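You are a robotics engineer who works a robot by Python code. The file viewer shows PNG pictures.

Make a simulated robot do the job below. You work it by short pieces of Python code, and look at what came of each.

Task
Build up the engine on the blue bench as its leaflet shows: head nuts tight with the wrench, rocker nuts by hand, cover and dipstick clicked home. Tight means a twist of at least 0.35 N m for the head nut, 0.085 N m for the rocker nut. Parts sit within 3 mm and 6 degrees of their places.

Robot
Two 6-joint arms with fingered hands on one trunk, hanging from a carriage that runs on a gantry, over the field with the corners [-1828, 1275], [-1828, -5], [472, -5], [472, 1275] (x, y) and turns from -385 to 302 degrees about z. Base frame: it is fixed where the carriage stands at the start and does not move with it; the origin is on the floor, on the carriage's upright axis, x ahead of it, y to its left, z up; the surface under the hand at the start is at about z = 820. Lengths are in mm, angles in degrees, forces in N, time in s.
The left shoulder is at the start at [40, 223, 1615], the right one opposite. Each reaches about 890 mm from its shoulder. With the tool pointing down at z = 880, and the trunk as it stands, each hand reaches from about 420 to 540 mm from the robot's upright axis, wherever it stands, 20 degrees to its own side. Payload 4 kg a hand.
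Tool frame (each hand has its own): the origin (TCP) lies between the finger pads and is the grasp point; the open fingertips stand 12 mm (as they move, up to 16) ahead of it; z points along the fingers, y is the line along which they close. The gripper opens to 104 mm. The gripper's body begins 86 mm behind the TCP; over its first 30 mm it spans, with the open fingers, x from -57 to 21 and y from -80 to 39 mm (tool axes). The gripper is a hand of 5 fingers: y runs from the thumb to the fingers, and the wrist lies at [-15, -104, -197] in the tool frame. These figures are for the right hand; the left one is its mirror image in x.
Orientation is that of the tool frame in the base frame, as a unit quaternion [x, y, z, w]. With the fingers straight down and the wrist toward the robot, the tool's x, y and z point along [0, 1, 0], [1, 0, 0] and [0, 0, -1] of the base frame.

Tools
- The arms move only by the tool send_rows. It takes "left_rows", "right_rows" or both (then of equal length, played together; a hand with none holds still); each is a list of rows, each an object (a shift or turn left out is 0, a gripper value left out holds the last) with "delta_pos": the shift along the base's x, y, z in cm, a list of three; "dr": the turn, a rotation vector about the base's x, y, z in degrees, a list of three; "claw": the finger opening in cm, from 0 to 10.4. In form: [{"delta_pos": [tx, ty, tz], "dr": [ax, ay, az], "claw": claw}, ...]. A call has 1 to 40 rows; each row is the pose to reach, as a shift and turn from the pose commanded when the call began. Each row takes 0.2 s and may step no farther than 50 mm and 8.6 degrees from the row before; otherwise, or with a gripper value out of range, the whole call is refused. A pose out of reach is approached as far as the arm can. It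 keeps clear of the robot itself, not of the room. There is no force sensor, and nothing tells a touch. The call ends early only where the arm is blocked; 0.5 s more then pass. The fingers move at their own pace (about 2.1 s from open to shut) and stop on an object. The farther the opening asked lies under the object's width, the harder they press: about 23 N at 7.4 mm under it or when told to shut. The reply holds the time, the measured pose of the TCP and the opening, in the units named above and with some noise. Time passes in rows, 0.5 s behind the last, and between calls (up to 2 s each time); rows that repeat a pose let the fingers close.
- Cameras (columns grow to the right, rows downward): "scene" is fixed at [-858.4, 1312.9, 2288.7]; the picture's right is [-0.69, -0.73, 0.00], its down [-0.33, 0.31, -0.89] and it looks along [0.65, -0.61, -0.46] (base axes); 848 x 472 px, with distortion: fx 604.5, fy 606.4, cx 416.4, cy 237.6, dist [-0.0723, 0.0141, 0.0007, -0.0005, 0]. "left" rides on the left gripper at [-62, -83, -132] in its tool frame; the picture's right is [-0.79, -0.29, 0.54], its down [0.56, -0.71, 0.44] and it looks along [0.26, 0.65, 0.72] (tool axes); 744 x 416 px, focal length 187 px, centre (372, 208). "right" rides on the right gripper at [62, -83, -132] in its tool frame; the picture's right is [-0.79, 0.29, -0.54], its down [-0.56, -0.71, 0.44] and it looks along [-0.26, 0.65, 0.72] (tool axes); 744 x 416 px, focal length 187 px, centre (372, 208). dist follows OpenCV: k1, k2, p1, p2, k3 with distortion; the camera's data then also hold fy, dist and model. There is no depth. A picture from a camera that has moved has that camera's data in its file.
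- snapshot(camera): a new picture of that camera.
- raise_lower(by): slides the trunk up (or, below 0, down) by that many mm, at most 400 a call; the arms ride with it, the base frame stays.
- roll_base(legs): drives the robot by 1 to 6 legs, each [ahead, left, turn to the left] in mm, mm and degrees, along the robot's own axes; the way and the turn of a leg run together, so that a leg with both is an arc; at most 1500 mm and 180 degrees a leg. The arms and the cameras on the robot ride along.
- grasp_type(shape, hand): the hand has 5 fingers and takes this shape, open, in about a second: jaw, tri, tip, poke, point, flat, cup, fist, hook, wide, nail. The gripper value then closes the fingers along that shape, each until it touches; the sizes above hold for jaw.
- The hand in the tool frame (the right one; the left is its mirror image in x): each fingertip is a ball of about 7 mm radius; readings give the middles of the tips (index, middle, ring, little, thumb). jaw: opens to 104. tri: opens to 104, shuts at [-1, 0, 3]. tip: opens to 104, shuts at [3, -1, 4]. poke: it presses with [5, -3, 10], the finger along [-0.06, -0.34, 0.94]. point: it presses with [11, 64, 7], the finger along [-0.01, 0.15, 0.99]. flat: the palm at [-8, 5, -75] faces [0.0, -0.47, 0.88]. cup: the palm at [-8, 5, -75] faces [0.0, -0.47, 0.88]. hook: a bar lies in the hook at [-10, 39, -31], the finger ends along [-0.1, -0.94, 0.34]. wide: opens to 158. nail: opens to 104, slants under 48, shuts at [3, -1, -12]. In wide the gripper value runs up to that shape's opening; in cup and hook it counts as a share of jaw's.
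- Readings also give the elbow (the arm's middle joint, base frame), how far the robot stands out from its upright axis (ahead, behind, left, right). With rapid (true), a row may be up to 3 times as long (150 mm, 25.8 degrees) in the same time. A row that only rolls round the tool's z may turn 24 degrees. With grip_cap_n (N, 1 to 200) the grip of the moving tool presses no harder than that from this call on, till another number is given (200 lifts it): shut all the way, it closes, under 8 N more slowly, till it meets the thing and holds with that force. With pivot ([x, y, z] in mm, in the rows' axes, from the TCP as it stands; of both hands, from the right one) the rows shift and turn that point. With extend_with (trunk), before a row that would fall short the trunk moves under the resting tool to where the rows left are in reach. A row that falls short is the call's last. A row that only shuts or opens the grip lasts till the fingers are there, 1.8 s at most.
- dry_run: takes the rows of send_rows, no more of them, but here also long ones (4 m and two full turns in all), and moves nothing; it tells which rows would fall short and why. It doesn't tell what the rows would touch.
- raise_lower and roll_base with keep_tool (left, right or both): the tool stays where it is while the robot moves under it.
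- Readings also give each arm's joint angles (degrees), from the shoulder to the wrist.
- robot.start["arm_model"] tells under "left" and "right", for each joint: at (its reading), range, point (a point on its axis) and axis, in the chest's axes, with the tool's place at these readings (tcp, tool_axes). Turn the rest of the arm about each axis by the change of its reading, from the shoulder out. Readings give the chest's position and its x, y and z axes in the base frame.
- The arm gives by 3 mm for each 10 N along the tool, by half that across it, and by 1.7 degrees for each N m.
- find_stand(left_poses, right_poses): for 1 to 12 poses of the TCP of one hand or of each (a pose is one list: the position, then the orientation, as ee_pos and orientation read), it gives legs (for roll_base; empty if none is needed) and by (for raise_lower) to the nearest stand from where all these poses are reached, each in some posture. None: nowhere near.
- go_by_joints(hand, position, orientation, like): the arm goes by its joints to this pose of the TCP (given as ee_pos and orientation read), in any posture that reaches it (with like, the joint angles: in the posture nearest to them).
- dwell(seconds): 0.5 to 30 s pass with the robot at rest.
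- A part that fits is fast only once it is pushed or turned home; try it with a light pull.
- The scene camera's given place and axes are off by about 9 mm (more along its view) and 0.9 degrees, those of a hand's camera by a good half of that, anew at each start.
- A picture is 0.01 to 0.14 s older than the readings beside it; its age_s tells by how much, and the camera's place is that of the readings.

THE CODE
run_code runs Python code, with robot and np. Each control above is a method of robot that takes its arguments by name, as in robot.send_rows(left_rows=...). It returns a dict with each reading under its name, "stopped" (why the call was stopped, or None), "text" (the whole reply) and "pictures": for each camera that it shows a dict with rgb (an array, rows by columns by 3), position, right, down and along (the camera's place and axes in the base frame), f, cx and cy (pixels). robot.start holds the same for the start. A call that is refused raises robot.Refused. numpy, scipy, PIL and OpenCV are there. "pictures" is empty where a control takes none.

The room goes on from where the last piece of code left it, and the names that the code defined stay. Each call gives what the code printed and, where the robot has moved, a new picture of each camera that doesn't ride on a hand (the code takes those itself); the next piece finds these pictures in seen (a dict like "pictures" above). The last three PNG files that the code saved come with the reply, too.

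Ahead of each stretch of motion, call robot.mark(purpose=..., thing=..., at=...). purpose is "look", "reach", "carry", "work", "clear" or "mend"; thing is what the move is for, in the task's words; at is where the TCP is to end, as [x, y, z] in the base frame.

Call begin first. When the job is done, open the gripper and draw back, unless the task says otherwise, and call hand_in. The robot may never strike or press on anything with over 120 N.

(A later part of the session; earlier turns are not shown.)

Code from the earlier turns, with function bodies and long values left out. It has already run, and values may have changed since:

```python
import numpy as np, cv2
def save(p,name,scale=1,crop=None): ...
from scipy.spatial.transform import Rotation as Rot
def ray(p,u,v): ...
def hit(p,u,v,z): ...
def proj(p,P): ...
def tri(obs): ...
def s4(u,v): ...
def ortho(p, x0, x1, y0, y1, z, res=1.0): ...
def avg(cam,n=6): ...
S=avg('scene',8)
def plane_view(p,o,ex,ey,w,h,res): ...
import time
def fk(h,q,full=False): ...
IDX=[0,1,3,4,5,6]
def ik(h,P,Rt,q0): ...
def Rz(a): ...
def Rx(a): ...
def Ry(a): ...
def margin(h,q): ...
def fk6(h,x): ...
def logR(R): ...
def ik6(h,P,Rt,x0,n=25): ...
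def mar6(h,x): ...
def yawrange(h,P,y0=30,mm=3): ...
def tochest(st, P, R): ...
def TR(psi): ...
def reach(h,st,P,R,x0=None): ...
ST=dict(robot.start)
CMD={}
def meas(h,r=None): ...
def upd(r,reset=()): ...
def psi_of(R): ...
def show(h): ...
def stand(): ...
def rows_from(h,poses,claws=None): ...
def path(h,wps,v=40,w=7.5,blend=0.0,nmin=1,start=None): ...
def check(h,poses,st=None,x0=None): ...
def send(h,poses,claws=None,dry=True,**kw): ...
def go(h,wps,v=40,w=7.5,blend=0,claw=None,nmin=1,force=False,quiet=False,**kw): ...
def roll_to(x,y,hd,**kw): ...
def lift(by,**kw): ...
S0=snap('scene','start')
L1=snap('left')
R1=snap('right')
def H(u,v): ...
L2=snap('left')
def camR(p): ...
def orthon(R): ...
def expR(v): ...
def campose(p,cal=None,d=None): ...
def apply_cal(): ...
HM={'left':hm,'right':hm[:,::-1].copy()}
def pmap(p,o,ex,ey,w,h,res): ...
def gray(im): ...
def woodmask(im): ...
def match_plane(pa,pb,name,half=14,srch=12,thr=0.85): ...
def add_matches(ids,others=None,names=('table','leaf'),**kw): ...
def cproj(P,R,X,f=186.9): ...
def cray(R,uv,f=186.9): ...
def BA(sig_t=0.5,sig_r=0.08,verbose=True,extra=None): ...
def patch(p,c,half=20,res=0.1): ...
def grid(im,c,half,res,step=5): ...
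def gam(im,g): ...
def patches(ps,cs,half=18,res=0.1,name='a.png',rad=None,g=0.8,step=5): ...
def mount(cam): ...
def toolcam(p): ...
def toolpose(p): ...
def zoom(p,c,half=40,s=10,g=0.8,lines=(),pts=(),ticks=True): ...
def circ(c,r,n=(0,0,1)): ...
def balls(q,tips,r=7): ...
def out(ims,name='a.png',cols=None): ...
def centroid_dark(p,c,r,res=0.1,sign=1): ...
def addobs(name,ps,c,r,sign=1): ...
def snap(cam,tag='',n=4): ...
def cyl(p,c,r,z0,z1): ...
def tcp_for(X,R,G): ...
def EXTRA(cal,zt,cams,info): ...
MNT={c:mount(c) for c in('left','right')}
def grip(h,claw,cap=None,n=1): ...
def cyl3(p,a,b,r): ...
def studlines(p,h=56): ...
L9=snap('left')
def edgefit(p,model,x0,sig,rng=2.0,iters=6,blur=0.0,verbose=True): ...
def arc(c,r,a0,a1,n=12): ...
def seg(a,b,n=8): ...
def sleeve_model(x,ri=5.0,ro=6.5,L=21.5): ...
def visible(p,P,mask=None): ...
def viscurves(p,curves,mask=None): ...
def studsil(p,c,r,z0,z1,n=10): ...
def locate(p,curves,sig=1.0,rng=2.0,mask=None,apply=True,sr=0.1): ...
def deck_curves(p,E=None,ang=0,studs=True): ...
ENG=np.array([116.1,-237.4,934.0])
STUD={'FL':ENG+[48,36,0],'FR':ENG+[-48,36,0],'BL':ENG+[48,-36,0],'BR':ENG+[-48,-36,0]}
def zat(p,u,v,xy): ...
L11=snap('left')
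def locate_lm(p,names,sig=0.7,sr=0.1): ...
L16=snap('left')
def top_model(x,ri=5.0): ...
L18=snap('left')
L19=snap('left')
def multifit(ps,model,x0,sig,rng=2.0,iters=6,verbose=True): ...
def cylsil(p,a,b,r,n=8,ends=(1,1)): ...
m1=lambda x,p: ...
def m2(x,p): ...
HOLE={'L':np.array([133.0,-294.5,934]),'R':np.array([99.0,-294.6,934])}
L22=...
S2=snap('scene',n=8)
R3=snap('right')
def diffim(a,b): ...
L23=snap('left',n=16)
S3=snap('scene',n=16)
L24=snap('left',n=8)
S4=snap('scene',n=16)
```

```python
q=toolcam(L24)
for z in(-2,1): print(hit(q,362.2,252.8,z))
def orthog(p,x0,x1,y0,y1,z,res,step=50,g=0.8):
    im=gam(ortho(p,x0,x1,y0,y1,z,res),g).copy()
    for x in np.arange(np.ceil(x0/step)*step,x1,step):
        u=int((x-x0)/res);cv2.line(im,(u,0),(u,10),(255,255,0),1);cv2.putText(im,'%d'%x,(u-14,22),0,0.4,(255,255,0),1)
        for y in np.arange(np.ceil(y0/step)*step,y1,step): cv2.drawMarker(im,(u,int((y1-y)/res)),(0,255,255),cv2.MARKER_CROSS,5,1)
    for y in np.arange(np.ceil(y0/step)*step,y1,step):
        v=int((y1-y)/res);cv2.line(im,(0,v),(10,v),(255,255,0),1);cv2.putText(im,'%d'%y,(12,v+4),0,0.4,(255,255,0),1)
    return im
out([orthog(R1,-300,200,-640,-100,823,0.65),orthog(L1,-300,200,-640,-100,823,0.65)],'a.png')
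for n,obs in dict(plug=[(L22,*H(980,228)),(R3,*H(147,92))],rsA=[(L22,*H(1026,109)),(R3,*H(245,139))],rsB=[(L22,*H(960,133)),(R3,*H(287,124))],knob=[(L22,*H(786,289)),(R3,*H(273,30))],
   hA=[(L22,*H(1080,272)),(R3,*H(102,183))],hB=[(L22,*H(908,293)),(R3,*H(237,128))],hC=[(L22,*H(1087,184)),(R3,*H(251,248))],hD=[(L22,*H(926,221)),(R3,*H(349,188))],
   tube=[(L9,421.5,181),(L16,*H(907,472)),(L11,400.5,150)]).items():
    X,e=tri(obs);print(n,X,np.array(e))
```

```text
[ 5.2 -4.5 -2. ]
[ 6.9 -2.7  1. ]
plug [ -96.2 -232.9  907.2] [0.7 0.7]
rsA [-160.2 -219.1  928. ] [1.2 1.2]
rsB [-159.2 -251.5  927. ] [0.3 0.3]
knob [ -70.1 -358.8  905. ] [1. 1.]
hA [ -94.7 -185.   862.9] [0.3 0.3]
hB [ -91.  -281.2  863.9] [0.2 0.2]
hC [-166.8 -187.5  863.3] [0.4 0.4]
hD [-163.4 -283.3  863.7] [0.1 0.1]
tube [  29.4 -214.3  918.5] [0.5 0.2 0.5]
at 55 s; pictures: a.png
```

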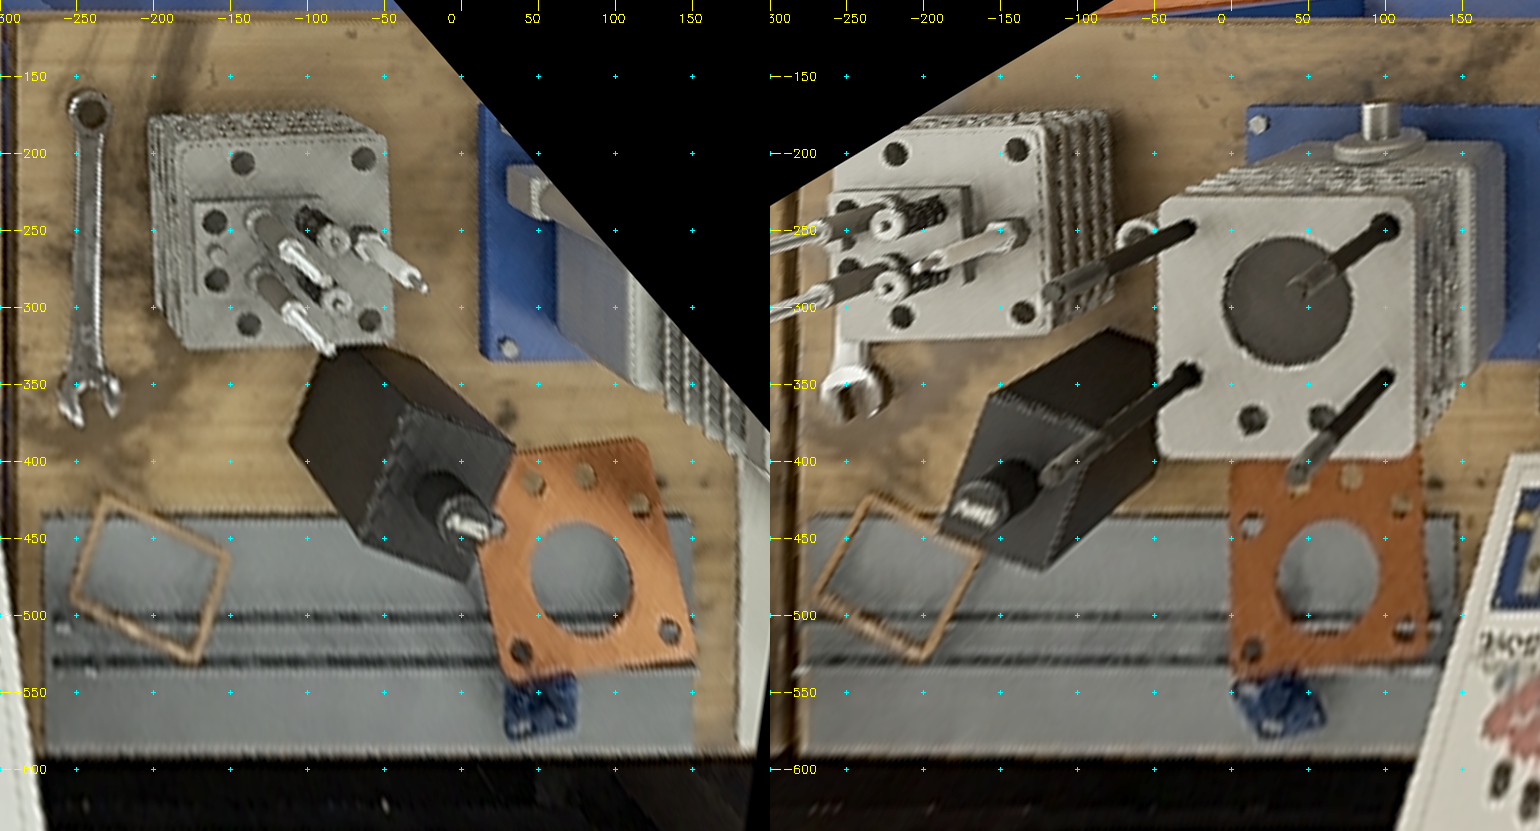

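```python
def caps(a,b,ra,rb=None,step=8):
    a=np.array(a,float);b=np.array(b,float);rb=ra if rb is None else rb
    n=max(2,int(np.linalg.norm(b-a)/step)+1);return np.c_[np.linspace(a,b,n),np.linspace(ra,rb,n)]
def handmodel(h,shape='tri',gap=14):
    """spheres (x,y,z,r) in the tool frame, with part labels"""
    g=gap/2+7;S=[];lab=[]
    def add(n,A): S.append(A);lab.extend([n]*len(A))
    def finger(n,x0,x1,yt,zt=3.5):
        f=(yt-7)/52.
        add(n+'tip',caps((x1,yt,zt),(x1,yt+1,zt-1),7.5))
        add(n,caps((x1,yt+4*(1-f),zt-6),((x0+2*x1)/3,yt+13*(1-f)+3,-17),7.8,8.5))
        add(n,caps(((x0+2*x1)/3,yt+13*(1-f)+3,-17),((x0+x1)/2,33+25*f,-38),8.5,9.5))
        add(n,caps(((x0+x1)/2,33+25*f,-38),(x0,29,-76),9.5,12))
    def curled(n,x,dz=0):
        add(n,caps((x,29+dz*0.5,-75+dz*0.4),(x-1,8+dz*0.4,-35+dz),11,9.5));add(n,caps((x-1,8+dz*0.4,-35+dz),(x-3,-14,-47+dz*0.7),9.5,8.5))
    if shape=='fist': curled('index',-11)
    else: finger('index',-12,-6-5*(g-7)/52,g)
    if shape in('tri','jaw'): finger('middle',9,10,g)
    else: curled('middle',9)
    if shape=='jaw': finger('ring',29,26+5*(g-7)/52,g,0);finger('little',47,45+10*(g-7)/52,g,-14)
    else: curled('ring',29);curled('little',47,-11)
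    if shape=='fist': add('thumb',caps((-12,-35,-85),(-8,-25,-22),16,9))
    else:
        f=(g-7)/52.
        add('thumbtip',caps((0,-g,3),(0,-g-1,2),8));add('thumb',caps((0,-g-4*(1-f),-3),(-2,-g-16*(1-f),-20),8.3,9.5))
        add('thumb',caps((-2,-g-16*(1-f),-20),(-5,-40-14*f,-50),9.5,13));add('thumb',caps((-5,-40-14*f,-50),(-6,-38,-95),14,18))
    for x in(-7,17,41): add('palm',caps((x,22,-82),(x*0.75+4,-50,-128),17,24,12))
    add('wrist',caps((15,-68,-150),(15,-104,-197),40,48,15))
    add('camera',caps((-62,-83,-132),(-66,-93,-143),22));add('camera',caps((-60,-93,-143),(-10,-85,-165),14))
    S=np.vstack(S)
    if h=='right': S[:,0]*=-1
    return S,np.array(lab)
def B(c,half,R=None): return ('b',np.array(c,float),np.array(half,float),np.eye(3) if R is None else R)
def BB(x0,x1,y0,y1,z0,z1): return B([(x0+x1)/2,(y0+y1)/2,(z0+z1)/2],[(x1-x0)/2,(y1-y0)/2,(z1-z0)/2])
def CY(c,r,z0,z1): return ('c',np.array([c[0],c[1],(z0+z1)/2]),np.array([r,(z1-z0)/2]),None)
OB=dict(table=BB(-1300,610,-600,-114,700,821),plate=BB(12,220,-333,-168,820,827),block=BB(50,182,-318,-183,820,934),shaft=BB(100,132,-183,-150,840,880),
  tube=CY((29.4,-214.3),12,820,919),head=BB(-207,-76,-300,-169,820,869),headtop=BB(-172,-88,-260,-210,860,929),cover=B((-70,-359,863),(45,35,43),Rz(-35)),
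  holder=BB(260,425,-188,-147,820,848),rods=BB(337,401,-171,-162,820,897),tray=BB(255,590,-360,-143,820,824),backtray=BB(-275,150,-590,-430,820,840),
  leaf=B((394,-398.4-0.58*(955-830)-3,955),(212,4,154),Rx(30.1)),leafback=BB(184,604,-600,-545,820,1085),
  leaf2=B((-520,-472,955),(215,12,156),Rx(30.1)),bed=BB(-1500,700,-900,-690,600,1090))
for k,c in STUD.items(): OB['stud'+k]=CY(c,4.7,934,996)
def sdf(o,P):
    if o[0]=='b':
        d=np.abs((P-o[1])@o[3])-o[2]
    else:
        Q=P-o[1];d=np.c_[np.hypot(Q[:,0],Q[:,1]),np.abs(Q[:,2])]-o[2]
    return np.linalg.norm(np.maximum(d,0),axis=1)+np.minimum(d.max(1),0)
def armspheres(h,x,st):
    _,_,ps,_=fk6(h,x);Rc=Rz(st[2]);ps=ps@Rc.T+[st[0],st[1],st[3]]
    return np.vstack([caps(ps[2],ps[3],55,48,25),caps(ps[3],ps[4],48,48,25),caps(ps[1],ps[2],55,55,30)])
def body(h,P,R,shape='tri',gap=14,x=None,st=None):
    S,lab=handmodel(h,shape,gap) if isinstance(shape,str) else shape
    W=np.c_[np.array(P)+S[:,:3]@R.T,S[:,3]]
    if x is not None:
        A=armspheres(h,x,st or stand());W=np.vstack([W,A]);lab=np.r_[lab,['arm']*len(A)]
    return W,lab
def clear(h,P,R,shape='tri',gap=14,x=None,st=None,skip=(),skipparts=(),other=None,n=1):
    W,lab=body(h,P,R,shape,gap,x,st);keep=~np.isin(lab,list(skipparts));W=W[keep];lab=lab[keep];res=[]
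    for k,o in OB.items():
        if k in skip: continue
        d=sdf(o,W[:,:3])-W[:,3];i=d.argmin();res.append((round(float(d[i]),1),k,str(lab[i])))
    if other is not None:
        D=np.linalg.norm(W[:,None,:3]-other[None,:,:3],axis=2)-W[:,3:4]-other[None,:,3];i=D.min(1).argmin();res.append((round(float(D.min()),1),'otherarm',str(lab[i])))
    res.sort();return res[0] if n==1 else res[:n]
def curq(h): return np.array(ST[h+'_joint angles'])[IDX]
def curbody(h): return body(h,*CMD[h],ST[h+'_shape'] if ST[h+'_shape'] in('tri','jaw','fist') else 'tip',ST[h+'_finger_gap'],curq(h))[0]
print(clear('left',*CMD['left'],x=curq('left'),n=4))
def viewplan(h,target,st=None,other=None,N=6000,dist=(110,200),elev=(0,35),az=(0,360),shape='fist',gap=0,minclear=25,seed=0,pref=None,occl=True):
    st=st or stand();rng=np.random.default_rng(seed);t,Rm=MNT[h];hmdl=handmodel(h,shape,gap);res=[];target=np.array(target,float)
    for i in range(N):
        a=np.radians(rng.uniform(*az));e=np.radians(rng.uniform(*elev));d=rng.uniform(*dist)
        u=np.array([np.cos(a)*np.cos(e),np.sin(a)*np.cos(e),np.sin(e)]);C=target+d*u
        px=rng.uniform(440,660);py=rng.uniform(70,340)
        if h=='right': px=744-px
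        v=np.array([(px-372)/186.9,(py-208)/186.9,1]);v/=np.linalg.norm(v)
        Rc=(Rot.from_rotvec(-u*rng.uniform(0,2*np.pi))*Rot.align_vectors([-u],[v])[0]).as_matrix()
        R=Rc@Rm.T;P=C-R@t
        if R[2,2]>0.2: continue
        c=clear(h,P,R,hmdl,other=other)
        if c[0]<minclear: continue
        m,x=reach(h,st,P,R)
        if m<8: continue
        c=clear(h,P,R,hmdl,x=x,st=st,other=other)
        if c[0]<minclear: continue
        res.append(dict(P=P,R=R,x=x,m=m,c=c,az=np.degrees(a),el=np.degrees(e),d=d,px=(px,py),mag=186.9/(d*v[2])))
    return res
t0=time.time()
VP=viewplan('right',(99,-294,948),other=curbody('left'),az=(60,230),dist=(110,230),N=5000)
print(len(VP),time.time()-t0)
for v in sorted(VP,key=lambda v:-v['mag'])[:14]: print(v['P'],'z',v['R'][:,2],'az %.0f el %.0f d %.0f m %.0f mag %.2f'%(v['az'],v['el'],v['d'],v['m'],v['mag']),v['c'],np.round(v['px']),v['x'])
```

```text
[(15.5, 'block', 'indextip'), (15.7, 'studBR', 'indextip'), (27.0, 'studBL', 'thumb'), (53.0, 'studFL', 'thumb')]
45 22.487217664718628
[   5.4 -350.8 1059.2] z [ 0.6 -0.8 -0.2] az 142 el 20 d 174 m 12 mag 2.02 (32.3, 'headtop', 'arm') [100. 332.] [  15.6  -10.9   48.5  129.7  -59.7 -142.3]
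[  48.2 -374.8 1069.4] z [ 0.6 -0.7 -0.4] az 160 el 26 d 169 m 9 mag 1.92 (42.3, 'otherarm', 'index') [109. 240.] [  24.2  -13.8   49.4  100.7  -62.8 -139.3]
[ -13.6 -386.2  970.4] z [ 0.5 -0.6 -0.7] az 153 el 26 d 166 m 9 mag 1.87 (46.3, 'headtop', 'arm') [128. 251.] [ 17.2 -14.1  53.1  97.4 -29.1 -98.8]
[  20.5 -371.7 1071.6] z [ 0.7 -0.6 -0.3] az 157 el 27 d 193 m 13 mag 1.84 (59.9, 'otherarm', 'thumb') [100. 338.] [  24.3  -10.4   46.1  112.2  -62.6 -124.4]
[ -14.8 -298.3 1065.9] z [ 0.4 -0.9 -0.1] az 129 el 12 d 191 m 12 mag 1.83 (49.4, 'headtop', 'wrist') [103. 330.] [   7.1  -10.8   51.1  143.3  -69.1 -160.2]
[  11.5 -439.2 1039.9] z [ 0.5 -0.6 -0.6] az 180 el 28 d 197 m 9 mag 1.81 (90.0, 'headtop', 'camera') [ 86. 106.] [  35.2  -13.7   39.9   84.   -50.6 -127.4]
[ -34.2 -355.4 1035.4] z [ 0.2 -0.9 -0.4] az 144 el 15 d 182 m 10 mag 1.77 (58.8, 'headtop', 'camera') [117. 149.] [   5.1  -13.1   69.5  116.3  -39.5 -150.9]
[ -48.  -356.7  965.5] z [ 0.2 -0.8 -0.6] az 142 el 7 d 171 m 11 mag 1.74 (29.7, 'headtop', 'wrist') [158. 119.] [   9.   -11.5   55.6  129.7  -31.8 -150.9]
[  72.5 -276.  1114.8] z [ 0.9 -0.4 -0.2] az 161 el 26 d 202 m 8 mag 1.74 (36.7, 'otherarm', 'thumb') [106. 338.] [  24.6  -14.5   56.1   91.   -96.2 -145.8]
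[  17.8 -355.2 1091.3] z [ 0.5 -0.8 -0.1] az 164 el 18 d 191 m 12 mag 1.68 (47.9, 'headtop', 'camera') [118. 147.] [  18.5  -11.2   58.7  104.5  -69.3 -158.9]
[   9.5 -350.7 1020.9] z [ 0.5 -0.8 -0.4] az 136 el 21 d 170 m 10 mag 1.63 (43.1, 'headtop', 'arm') [182. 288.] [  10.8  -13.3   56.5  121.   -44.9 -131.2]
[ -59.4 -343.6  958.1] z [ 0.5 -0.6 -0.6] az 146 el 24 d 201 m 10 mag 1.63 (33.8, 'headtop', 'wrist') [117. 296.] [  4.6 -13.4  67.8 100.1 -18.6 -81. ]
[  -6.9 -298.8 1086.8] z [ 0.4 -0.9 -0.2] az 133 el 19 d 209 m 10 mag 1.63 (74.0, 'otherarm', 'thumb') [104. 300.] [  -0.4  -12.7   75.1  121.8  -56.3 -148.6]
[ -41.8 -359.9 1018.2] z [ 0.6 -0.7 -0.4] az 148 el 22 d 207 m 15 mag 1.63 (38.6, 'headtop', 'arm') [115. 320.] [  11.9   -8.5   56.7  124.9  -42.7 -115.1]
at 55 s; pictures: none, as the robot has not moved
```

```python
def pathcheck(h,poses,shape=None,gap=None,st=None,x0=None,other=None,skip=(),skipparts=(),held=None):
    st=st or stand();x=curq(h) if x0 is None else x0
    shape=shape or ST[h+'_shape'];gap=ST[h+'_finger_gap'] if gap is None else gap
    hmdl=handmodel(h,shape,gap) if isinstance(shape,str) else shape
    if held is not None: hmdl=(np.vstack([hmdl[0],held]),np.r_[hmdl[1],['held']*len(held)])
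    wm=999;wc=(999,);jump=0
    for i,(P,R) in enumerate(poses):
        p,r=tochest(st,P,R);x2,e=ik6(h,p,r,x,40);jump=max(jump,np.abs(x2-x).max()) if (i or x0 is None) else jump;x=x2
        wm=min(wm,min(mar6(h,x),x[2]-8) if e<0.5 else -e)
        c=clear(h,P,R,hmdl,x=x,st=st,other=other,skip=skip,skipparts=skipparts)+(i,)
        if c[0]<wc[0]: wc=c
    return dict(margin=round(float(wm),1),clear=wc,jump=round(float(jump)),n=len(poses),x=x)
VP=viewplan('right',(99,-294,945),other=curbody('left'),az=(160,175),elev=(5,20),dist=(140,230),N=2500,shape='jaw',gap=0,minclear=30)
VP=sorted(VP,key=lambda v:-v['mag'])
for i,v in enumerate(VP[:10]):
    print(i,v['P'],'z',v['R'][:,2],'az %.0f el %.0f d %.0f m %.0f mag %.2f'%(v['az'],v['el'],v['d'],v['m'],v['mag']),v['c'],np.round(v['px']))
    print('   ',pathcheck('right',path('right',[(v['P'],v['R'])]),gap=30,other=curbody('left')))
```

```text
0 [   8.1 -413.4 1016.4] z [ 0.4 -0.8 -0.5] az 165 el 19 d 157 m 10 mag 2.15 (51.1, 'headtop', 'camera') [107. 111.]
    {'margin': 9.4, 'clear': (51.1, 'headtop', 'camera', 16), 'jump': 17, 'n': 17, 'x': array([  25.6,  -13.1,   43.2,  105.5,  -45.1, -145.2])}
1 [ -18.  -405.2 1003. ] z [ 0.3 -0.8 -0.6] az 160 el 16 d 165 m 9 mag 2.02 (45.6, 'headtop', 'camera') [124.  86.]
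    {'margin': 8.5, 'clear': (45.6, 'headtop', 'camera', 15), 'jump': 17, 'n': 16, 'x': array([  18.4,  -13.6,   54.5,  100.6,  -37.2, -139.6])}
2 [  -7.3 -400.6 1029.5] z [ 0.3 -0.9 -0.4] az 162 el 15 d 167 m 10 mag 2.01 (40.2, 'headtop', 'camera') [126.  82.]
    {'margin': 10.0, 'clear': (40.2, 'headtop', 'camera', 15), 'jump': 17, 'n': 16, 'x': array([  18.7,  -12.9,   53.8,  106.7,  -45.4, -152.8])}
3 [  48.9 -374.7 1068.7] z [ 0.5 -0.8 -0.2] az 164 el 19 d 156 m 9 mag 2.00 (34.4, 'otherarm', 'index') [132. 140.]
    {'margin': 9.0, 'clear': (34.4, 'otherarm', 'index', 16), 'jump': 17, 'n': 17, 'x': array([  23.7,  -14. ,   47.6,  103.2,  -64.4, -163. ])}
4 [ -28.9 -408.2  953.4] z [ 0.3 -0.6 -0.7] az 163 el 13 d 170 m 8 mag 1.93 (34.1, 'cover', 'thumb') [132.  89.]
    {'margin': 10.2, 'clear': (21.8, 'cover', 'thumbtip', 15), 'jump': 17, 'n': 16, 'x': array([  27.5,  -11.2,   36.4,  103.8,  -34.7, -129.1])}
5 [ -57.8 -403.   967.3] z [ 0.3 -0.7 -0.7] az 163 el 13 d 195 m 14 mag 1.82 (38.0, 'headtop', 'camera') [94. 93.]
    {'margin': 12.9, 'clear': (34.9, 'cover', 'thumbtip', 15), 'jump': 16, 'n': 16, 'x': array([  21.4,   -9.4,   48.1,  102. ,  -35.1, -122.2])}
6 [  -6.9 -378.7 1089.3] z [ 0.5 -0.8 -0.1] az 171 el 17 d 205 m 11 mag 1.74 (45.6, 'headtop', 'camera') [ 86. 106.]
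    {'margin': 11.1, 'clear': (45.6, 'headtop', 'camera', 16), 'jump': 16, 'n': 17, 'x': array([  25.2,   -8.2,   47.5,  111.1,  -70.8, -160.9])}
7 [ -17.4 -401.7 1017.7] z [ 0.5 -0.7 -0.5] az 163 el 20 d 191 m 13 mag 1.71 (56.6, 'headtop', 'camera') [107. 171.]
    {'margin': 12.6, 'clear': (56.6, 'headtop', 'camera', 15), 'jump': 17, 'n': 16, 'x': array([  23.2,  -10.3,   48.7,  102.9,  -47.4, -127.3])}
8 [ -49.1 -397.6  961.1] z [ 0.5 -0.6 -0.7] az 162 el 17 d 197 m 12 mag 1.70 (40.0, 'cover', 'thumbtip') [ 95. 168.]
    {'margin': 13.2, 'clear': (29.3, 'cover', 'thumbtip', 15), 'jump': 16, 'n': 16, 'x': array([  23.6,   -9.1,   44. ,  100.8,  -36.2, -108.3])}
9 [  -4.  -414.7 1039.2] z [ 0.5 -0.8 -0.4] az 173 el 18 d 196 m 10 mag 1.66 (50.0, 'headtop', 'camera') [128. 102.]
    {'margin': 12.8, 'clear': (50.0, 'headtop', 'camera', 16), 'jump': 17, 'n': 17, 'x': array([  30.5,  -10.1,   40.1,  101.3,  -56.5, -145.7])}
at 55 s; pictures: none, as the robot has not moved
```

```python
v=VP[7]
robot.mark(purpose='look',thing='tappet in the left hand',at=[float(a) for a in v['P']])
r=go('right',[(v['P'],v['R'])],claw=30)
R4=snap('right',n=8);L25=snap('left',n=8)
Pt,Rt=locate(R4,deck_curves(R4),sig=2,sr=0.2,rng=3,mask=HM['right'])
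save(R4,'a.png',2)
out([zoom(R4,proj(R4,[99,-294,950])[0],45,8,g=0.7,lines=[circ(HOLE['R'],7.25),circ(HOLE['L'],7.25)]),zoom(toolcam(L25),(370,250),20,18,g=0.6)],'b.png')
```

```text
right t 58.6 P [ -16.6 -397.9 1018.8] err [0.8 3.8 1.1] rerr [ 0.1  0.  -0.1] psi -44.6 tilt 57.4 gap 29.4 q [  22.4  -10.5   49.9  102.3  -47.2 -126.7]
fit [ 2.37  1.09 -1.64  0.17 -0.05 -0.44] sd [0.43 0.27 0.51 0.12 0.09 0.07] n 69 / 118 med 0.6
tool by camera [ -15.6 -399.7 1017. ] minus reading [ 1.  -1.8 -1.8] minus cmd [ 1.8  2.  -0.7]
at 59 s; pictures: scene, a.png, b.png
```

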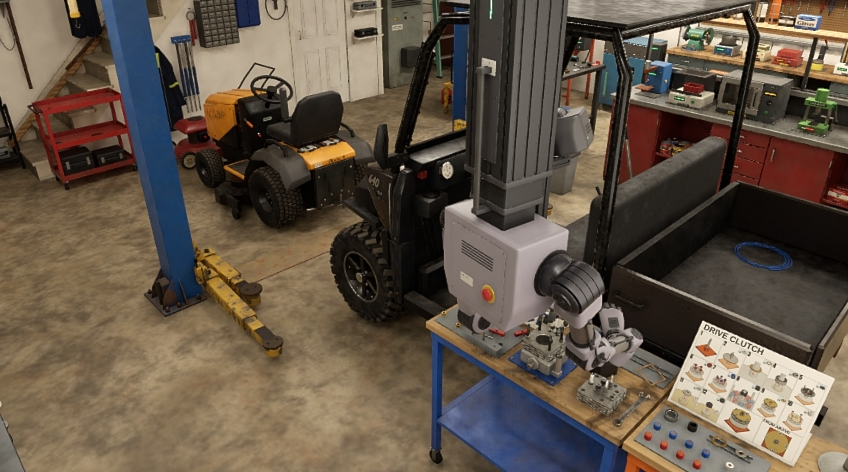

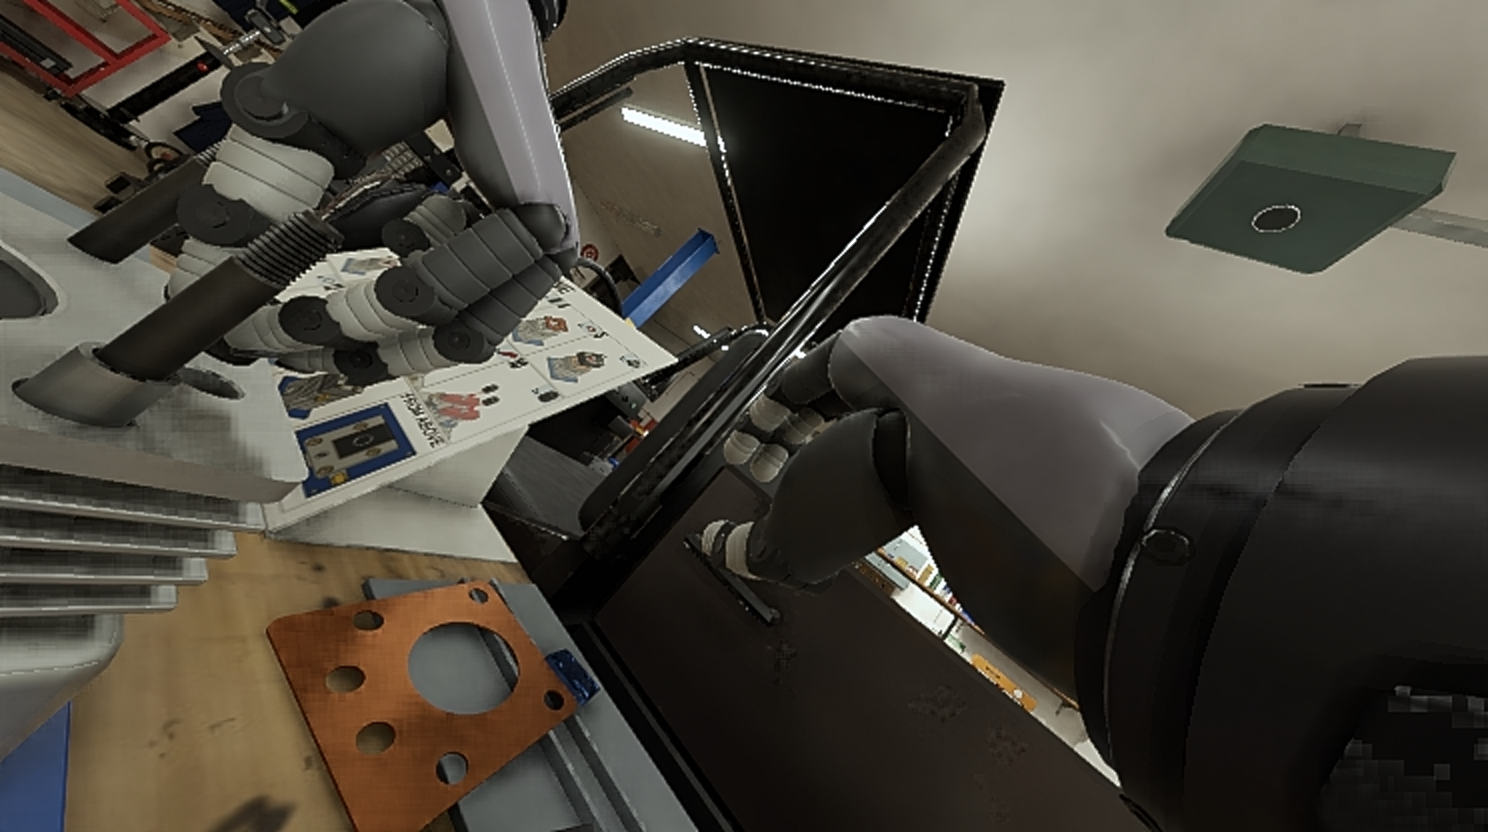

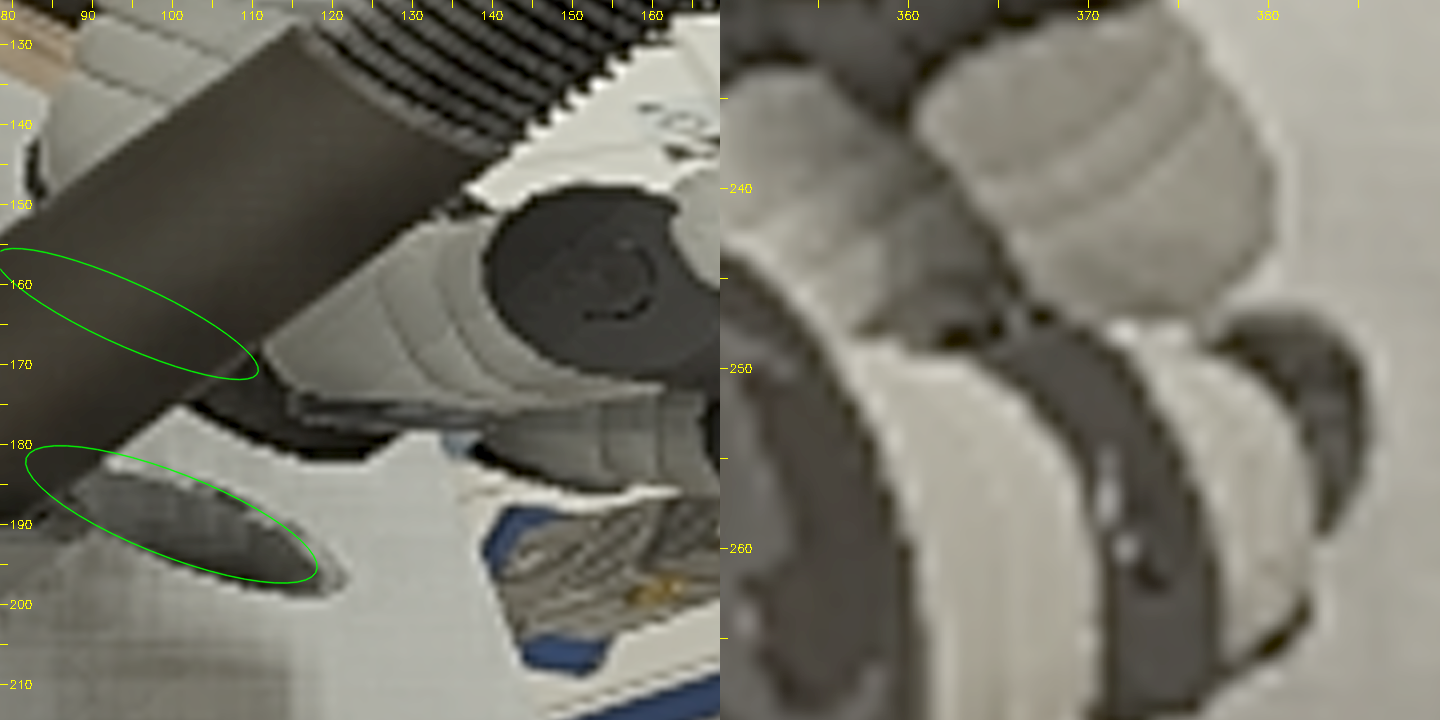

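```python
def virt(p,target,half=30,res=0.1,g=0.7,lines=(),pts=(),ticks=True):
    """undistorted upright view toward target; half and res in mm at the target"""
    target=np.array(target,float);a=target-p['position'];d=np.linalg.norm(a);a/=d
    up=np.array([0,0,1.]) if not p.get('istool') else np.array([0,0,-1.])
    rt=np.cross(a,up);rt/=np.linalg.norm(rt);dn=np.cross(a,rt)
    n=int(2*half/res);V=dict(position=p['position'],right=rt,down=dn,along=a,f=d/res,cx=n/2,cy=n/2)
    im=gam(plane_view(p,target-half*rt-half*dn,rt,dn,2*half,2*half,res)[:n,:n],g).copy()
    for L in lines:
        col=(0,255,0)
        if isinstance(L,tuple): L,col=L
        cv2.polylines(im,[np.round(proj(V,L)*16).astype(np.int32)],False,col,1,cv2.LINE_AA,4)
    for X in pts:
        u,v=proj(V,X)[0];cv2.drawMarker(im,(int(round(u)),int(round(v))),(255,0,0),cv2.MARKER_CROSS,9,1)
    p['V']=V
    return im
def side_curves(p):
    cs=[(arc(HOLE['R'],7.25,0,360,24),0),(arc(ENG,31.9,0,360,90),0),(ENG+seg([-52,-76,0],[52,-76,0],20),0),(ENG+seg([-62,-66,0],[-62,40,0],30),0)]
    cs+=studsil(p,STUD['BR'],4.5,950,975)+studsil(p,STUD['BL'],4.5,938,955)+studsil(p,STUD['BR'],6.5,936,945,5)+[(arc(STUD['BR'],7.3,100,260,12),0),(arc(STUD['BL'],4.5,100,260,8),0)]
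    return cs
R4['d'][:]=0;apply_cal()
out([virt(R4,[90,-285,950],50,0.1,lines=[c for c,_ in side_curves(R4)])],'a.png')
```

```text
at 59 s; pictures: a.png
```

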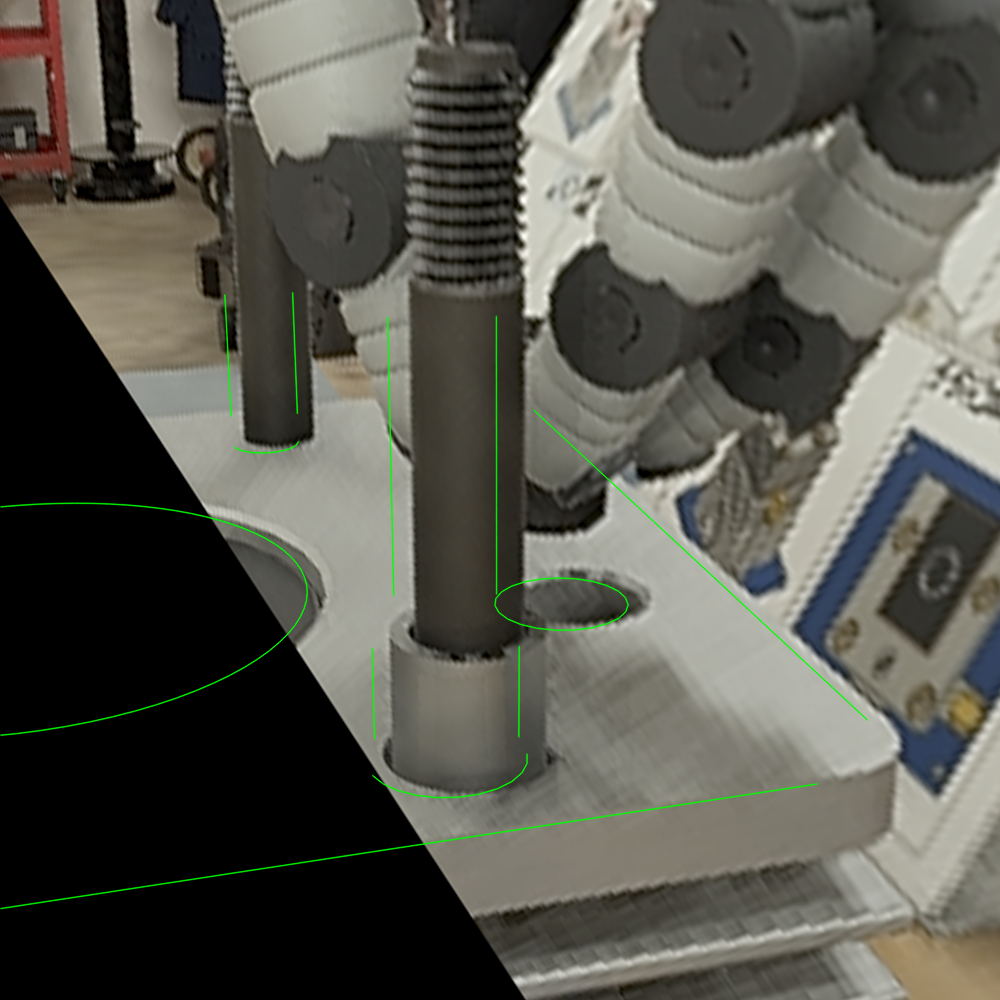

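```python
V=R4['V'];R4['d'][:3]=-V['right']*2.0+V['down']*0.3;apply_cal()
Pt,Rt=locate(R4,side_curves(R4),sig=2,sr=0.2,rng=3,mask=HM['right'])
Pl,Rl=locate(L25,deck_curves(L25))
def W2(P,Pt=Pl,Rt=Rl): return Pt+np.asarray(P)@Rt.T
def tap_model(x,p):
    if p['cam']=='left': return [(W2(arc([x[0],x[1],x[2]-20.3],6.5,75,120,6)),0)]
    b=W2([x[0],x[1],x[2]]);s=cylsil(p,b+[0,0,4],b,6.5,n=4)
    return [s[0],(arc(b,6.5,150,250,10),0)]
x=np.array([6,-5.3,17.5])
ims=[virt(R4,[98,-292,945],18,0.05,lines=[c for c,_ in tap_model(x,R4)]+[circ(HOLE['R'],7.25)]),zoom(L25,(366,250),15,24,g=0.55,lines=[c for c,_ in tap_model(x,L25)])]
out(ims,'a.png');print('hole in tool',Rl.T@(HOLE['R']-Pl))
```

```text
fit [-0.95  0.23  0.28  0.15 -0.11 -0.14] sd [0.32 0.17 0.46 0.1  0.08 0.05] n 125 / 145 med 0.44
tool by camera [ -17.6 -398.3 1018.7] minus reading [-1.  -0.4 -0.1] minus cmd [-0.2  3.4  1. ]
fit [ 0.88  0.65 -0.75 -0.1  -0.03  0.01] sd [0.26 0.2  0.18 0.08 0.08 0.06] n 169 / 198 med 0.29
tool by camera [  98.  -292.3  960.2] minus reading [-0.6 -0.9 -0.9] minus cmd [ 0.4 -0.5 -0.3]
hole in tool [ 2.2  0.9 26.2]
at 59 s; pictures: a.png
```

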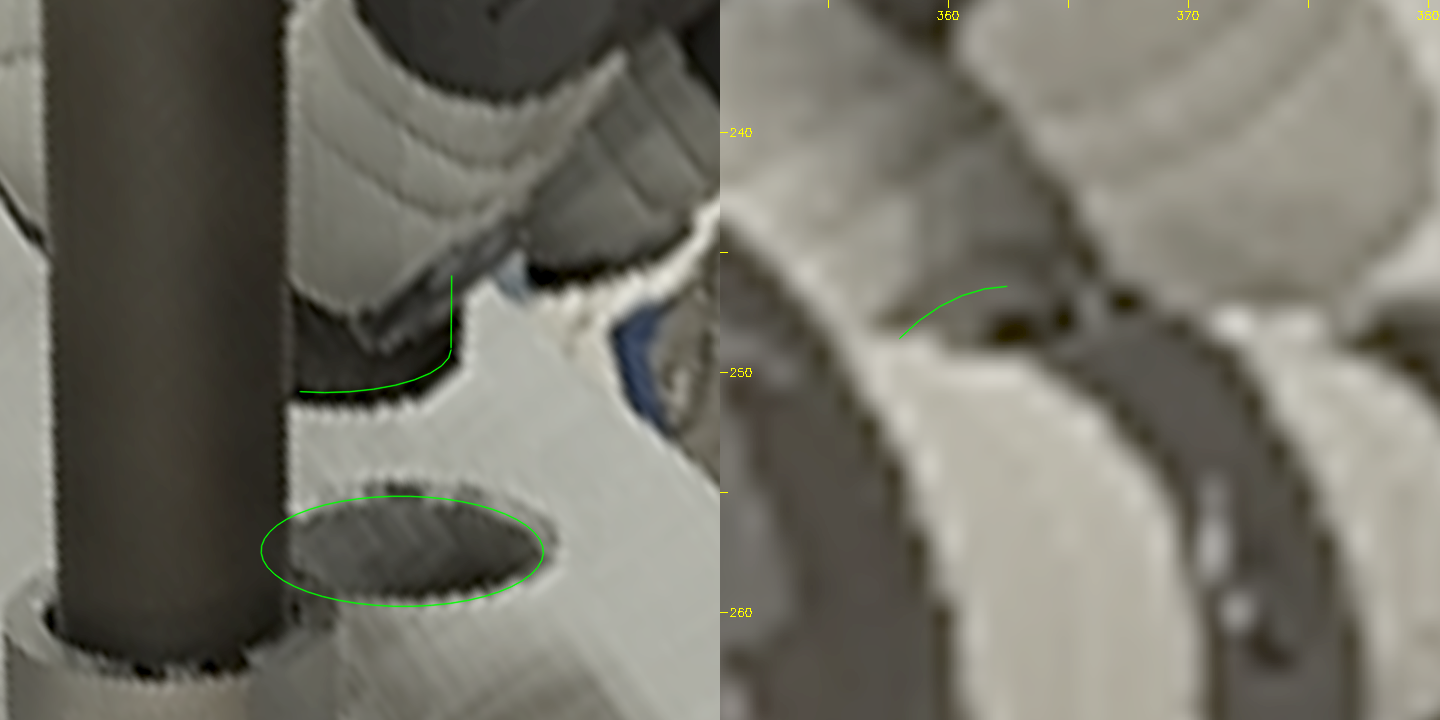

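```python
robot.mark(purpose='carry',thing='tappet',at=[92,-294,947])
P,R=CMD['left']
r=go('left',[(P+R@np.array([-3.9,6.1,5.5]),R)],v=6)
L26=snap('left',n=8);R5=snap('right',n=8)
Pl,Rl=locate(L26,deck_curves(L26));print('hole in tool',Rl.T@(HOLE['R']-Pl))
R5['d']=R4['d'].copy();R5['d'][:3]+=R4['nomP']-R5['nomP'];apply_cal()
Pt,Rt=locate(R5,side_curves(R5),sig=2,sr=0.2,rng=3,mask=HM['right'])
ims=[virt(R5,[98,-292,942],18,0.05,lines=[circ(HOLE['R'],7.25)]),zoom(L26,(370,250),20,18,g=0.55)]
out(ims,'a.png');print(ST['left_fingertips'])
```

```text
left t 59.6 P [  91.2 -292.6  955.1] err [0.7 0.7 0.1] rerr [ 0.1 -0.1 -0. ] psi -135.0 tilt 0.2 gap 3.0 q [  3.   -6.3  92.8  16.5 -66.4 -40.1]
fit [ 0.25  0.78  0.7  -0.05  0.01 -0.01] sd [0.25 0.19 0.18 0.08 0.08 0.06] n 167 / 190 med 0.29
tool by camera [  90.9 -293.7  955.4] minus reading [-0.3 -1.1  0.3] minus cmd [ 0.4 -0.3  0.4]
hole in tool [ 6.3 -5.  21.4]
fit [-0.81  0.45  0.08  0.09  0.08 -0.04] sd [0.33 0.18 0.48 0.11 0.09 0.06] n 119 / 145 med 0.46
tool by camera [ -18.3 -397.9 1018.1] minus reading [-0.5  2.4 -0. ] minus cmd [-0.9  3.8  0.4]
[[-6.4, 3.2, 3.1], [9.8, 7.0, 4.1], [27.0, -5.9, -60.9], [42.1, -9.5, -66.9], [0.3, -12.1, 2.8]]
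at 60 s; pictures: scene, a.png
```

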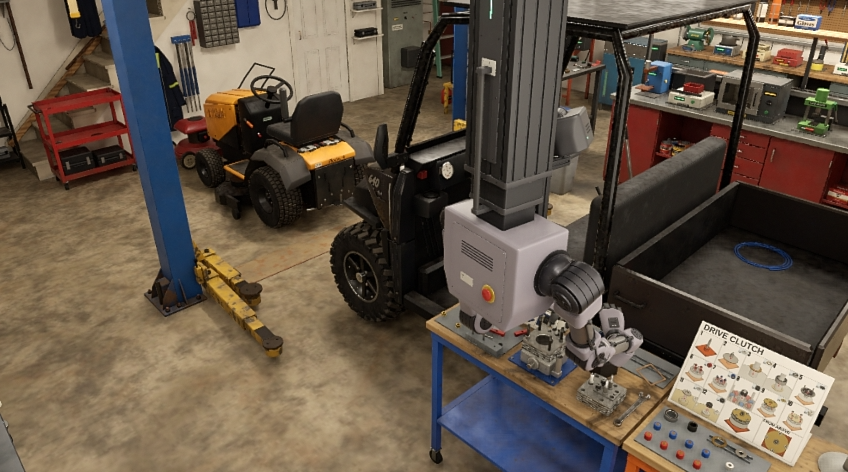

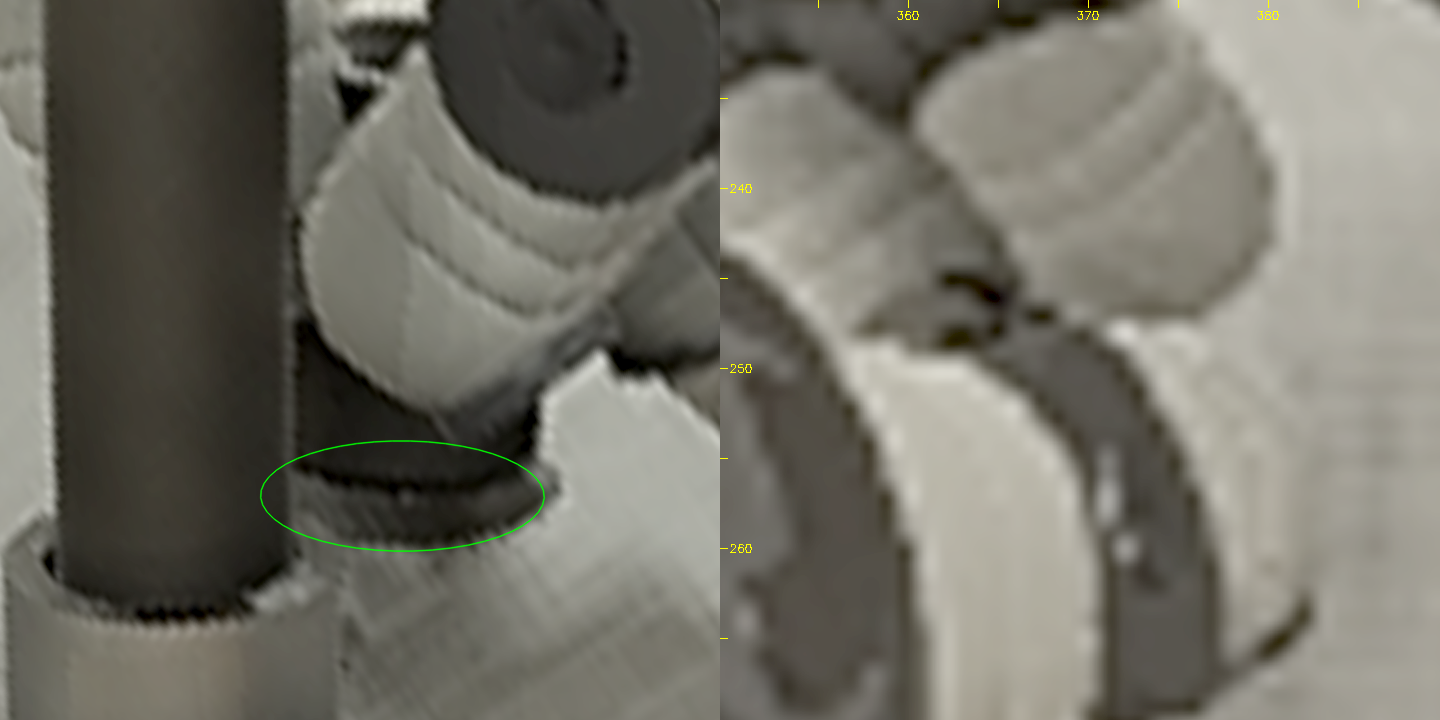

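```python
P,R=CMD['left']
r=go('left',[(np.r_[P[:2],946.8],R)],v=3)
L27=snap('left',n=8);R6=snap('right',n=8)
Pl,Rl=locate(L27,deck_curves(L27));print('hole in tool',Rl.T@(HOLE['R']-Pl))
R6['d']=R5['d'].copy();R6['d'][:3]+=R5['nomP']-R6['nomP'];apply_cal()
ims=[virt(R6,[98,-292,942],18,0.05,lines=[circ(HOLE['R'],7.25)]),zoom(L27,(370,250),20,18,g=0.55)]
out(ims,'a.png');print(ST['left_fingertips'])
```

```text
left t 60.5 P [  90.  -293.4  946.5] err [-0.5 -0.1 -0.3] rerr [ 0.1 -0.1 -0. ] psi -135.0 tilt 0.2 gap 3.6 q [  3.2  -6.1  91.2  16.9 -65.  -40.6]
fit [ 0.63 -0.06  1.05 -0.06  0.03 -0.02] sd [0.24 0.17 0.17 0.08 0.08 0.05] n 155 / 181 med 0.23
tool by camera [  90.7 -294.2  947.3] minus reading [ 0.7 -0.8  0.8] minus cmd [ 0.2 -0.8  0.5]
hole in tool [ 6.2 -5.6 13.3]
[[-6.4, 3.2, 3.1], [9.8, 7.0, 4.1], [27.0, -5.9, -60.9], [42.1, -9.5, -66.9], [0.3, -12.1, 2.8]]
at 61 s; pictures: scene, a.png
```

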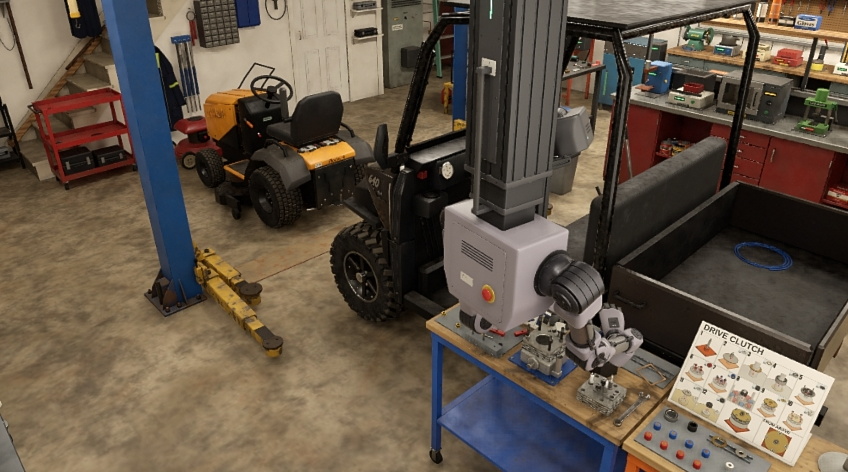

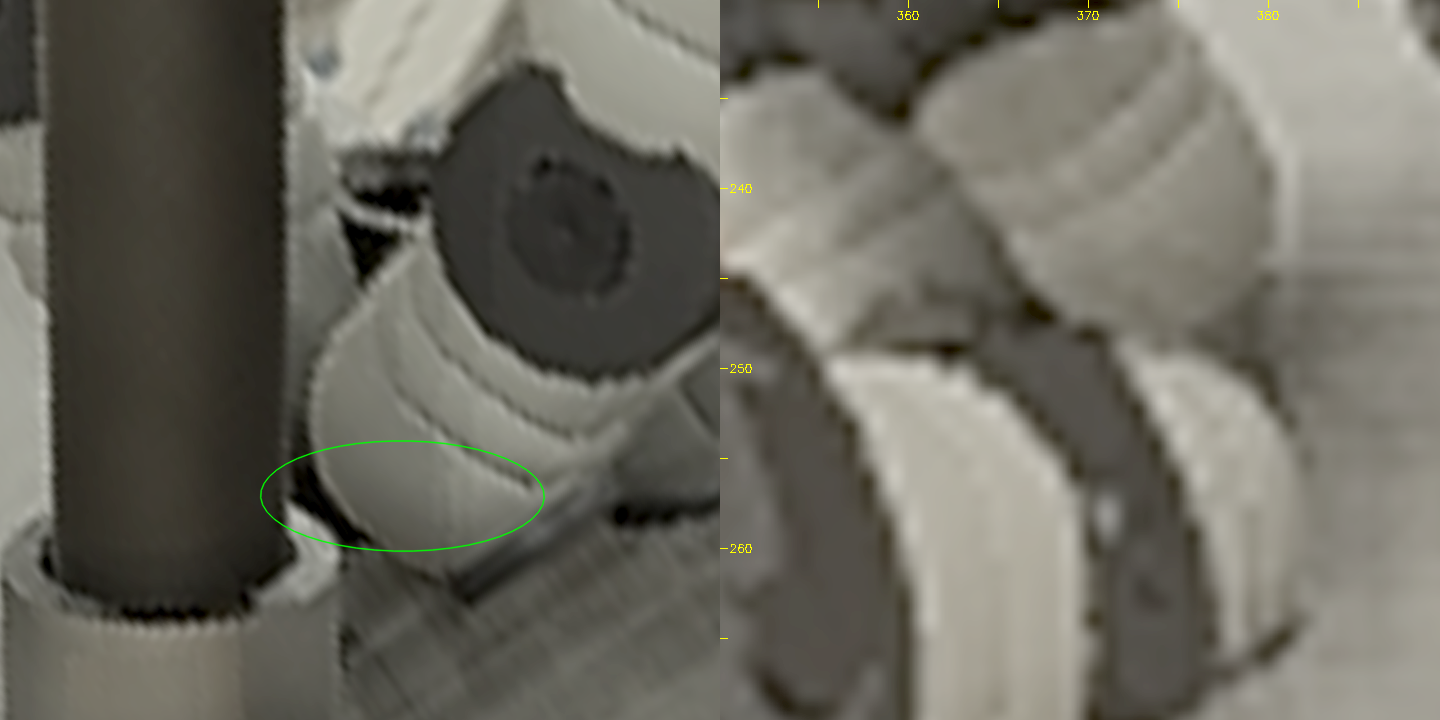

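```python
P,R=CMD['left']
robot.mark(purpose='clear',thing='tappet',at=[91,-293,1020])
r=grip('left',26)
r=go('left',[(np.r_[P[:2],975],R),(np.r_[P[:2]+[8,4],1025],R)],v=30,blend=8)
L28=snap('left',n=8);R7=snap('right',n=8)
Pl,Rl=locate(L28,deck_curves(L28))
R7['d']=R5['d'].copy();R7['d'][:3]+=R5['nomP']-R7['nomP'];apply_cal()
out([virt(R7,[98,-292,942],18,0.05,lines=[circ(HOLE['R'],7.25)]),zoom(L28,proj(L28,HOLE['R']+[10,0,0])[0],30,12,g=0.55)],'a.png')
save(L28,'b.png',2)
```

```text
gap 26.2 tips [[-6.4, 20.4, 4.5], [9.7, 20.7, 3.8], [-0.1, -21.1, 2.7]] t 62.0
left t 63.2 P [  99.7 -291.6 1025.6] err [ 1.2 -2.3  0.6] rerr [-0.1 -0.1  0.2] psi -134.8 tilt 0.2 gap 26.8 q [  2.9  -6.4 105.7  15.3 -78.6 -36.6]
fit [ 2.05  1.55 -0.79 -0.07 -0.08 -0.09] sd [0.35 0.28 0.24 0.08 0.08 0.06] n 224 / 252 med 0.22
tool by camera [  98.8 -290.  1025.4] minus reading [-0.9  1.6 -0.2] minus cmd [ 0.3 -0.7  0.4]
at 63 s; pictures: scene, a.png, b.png
```

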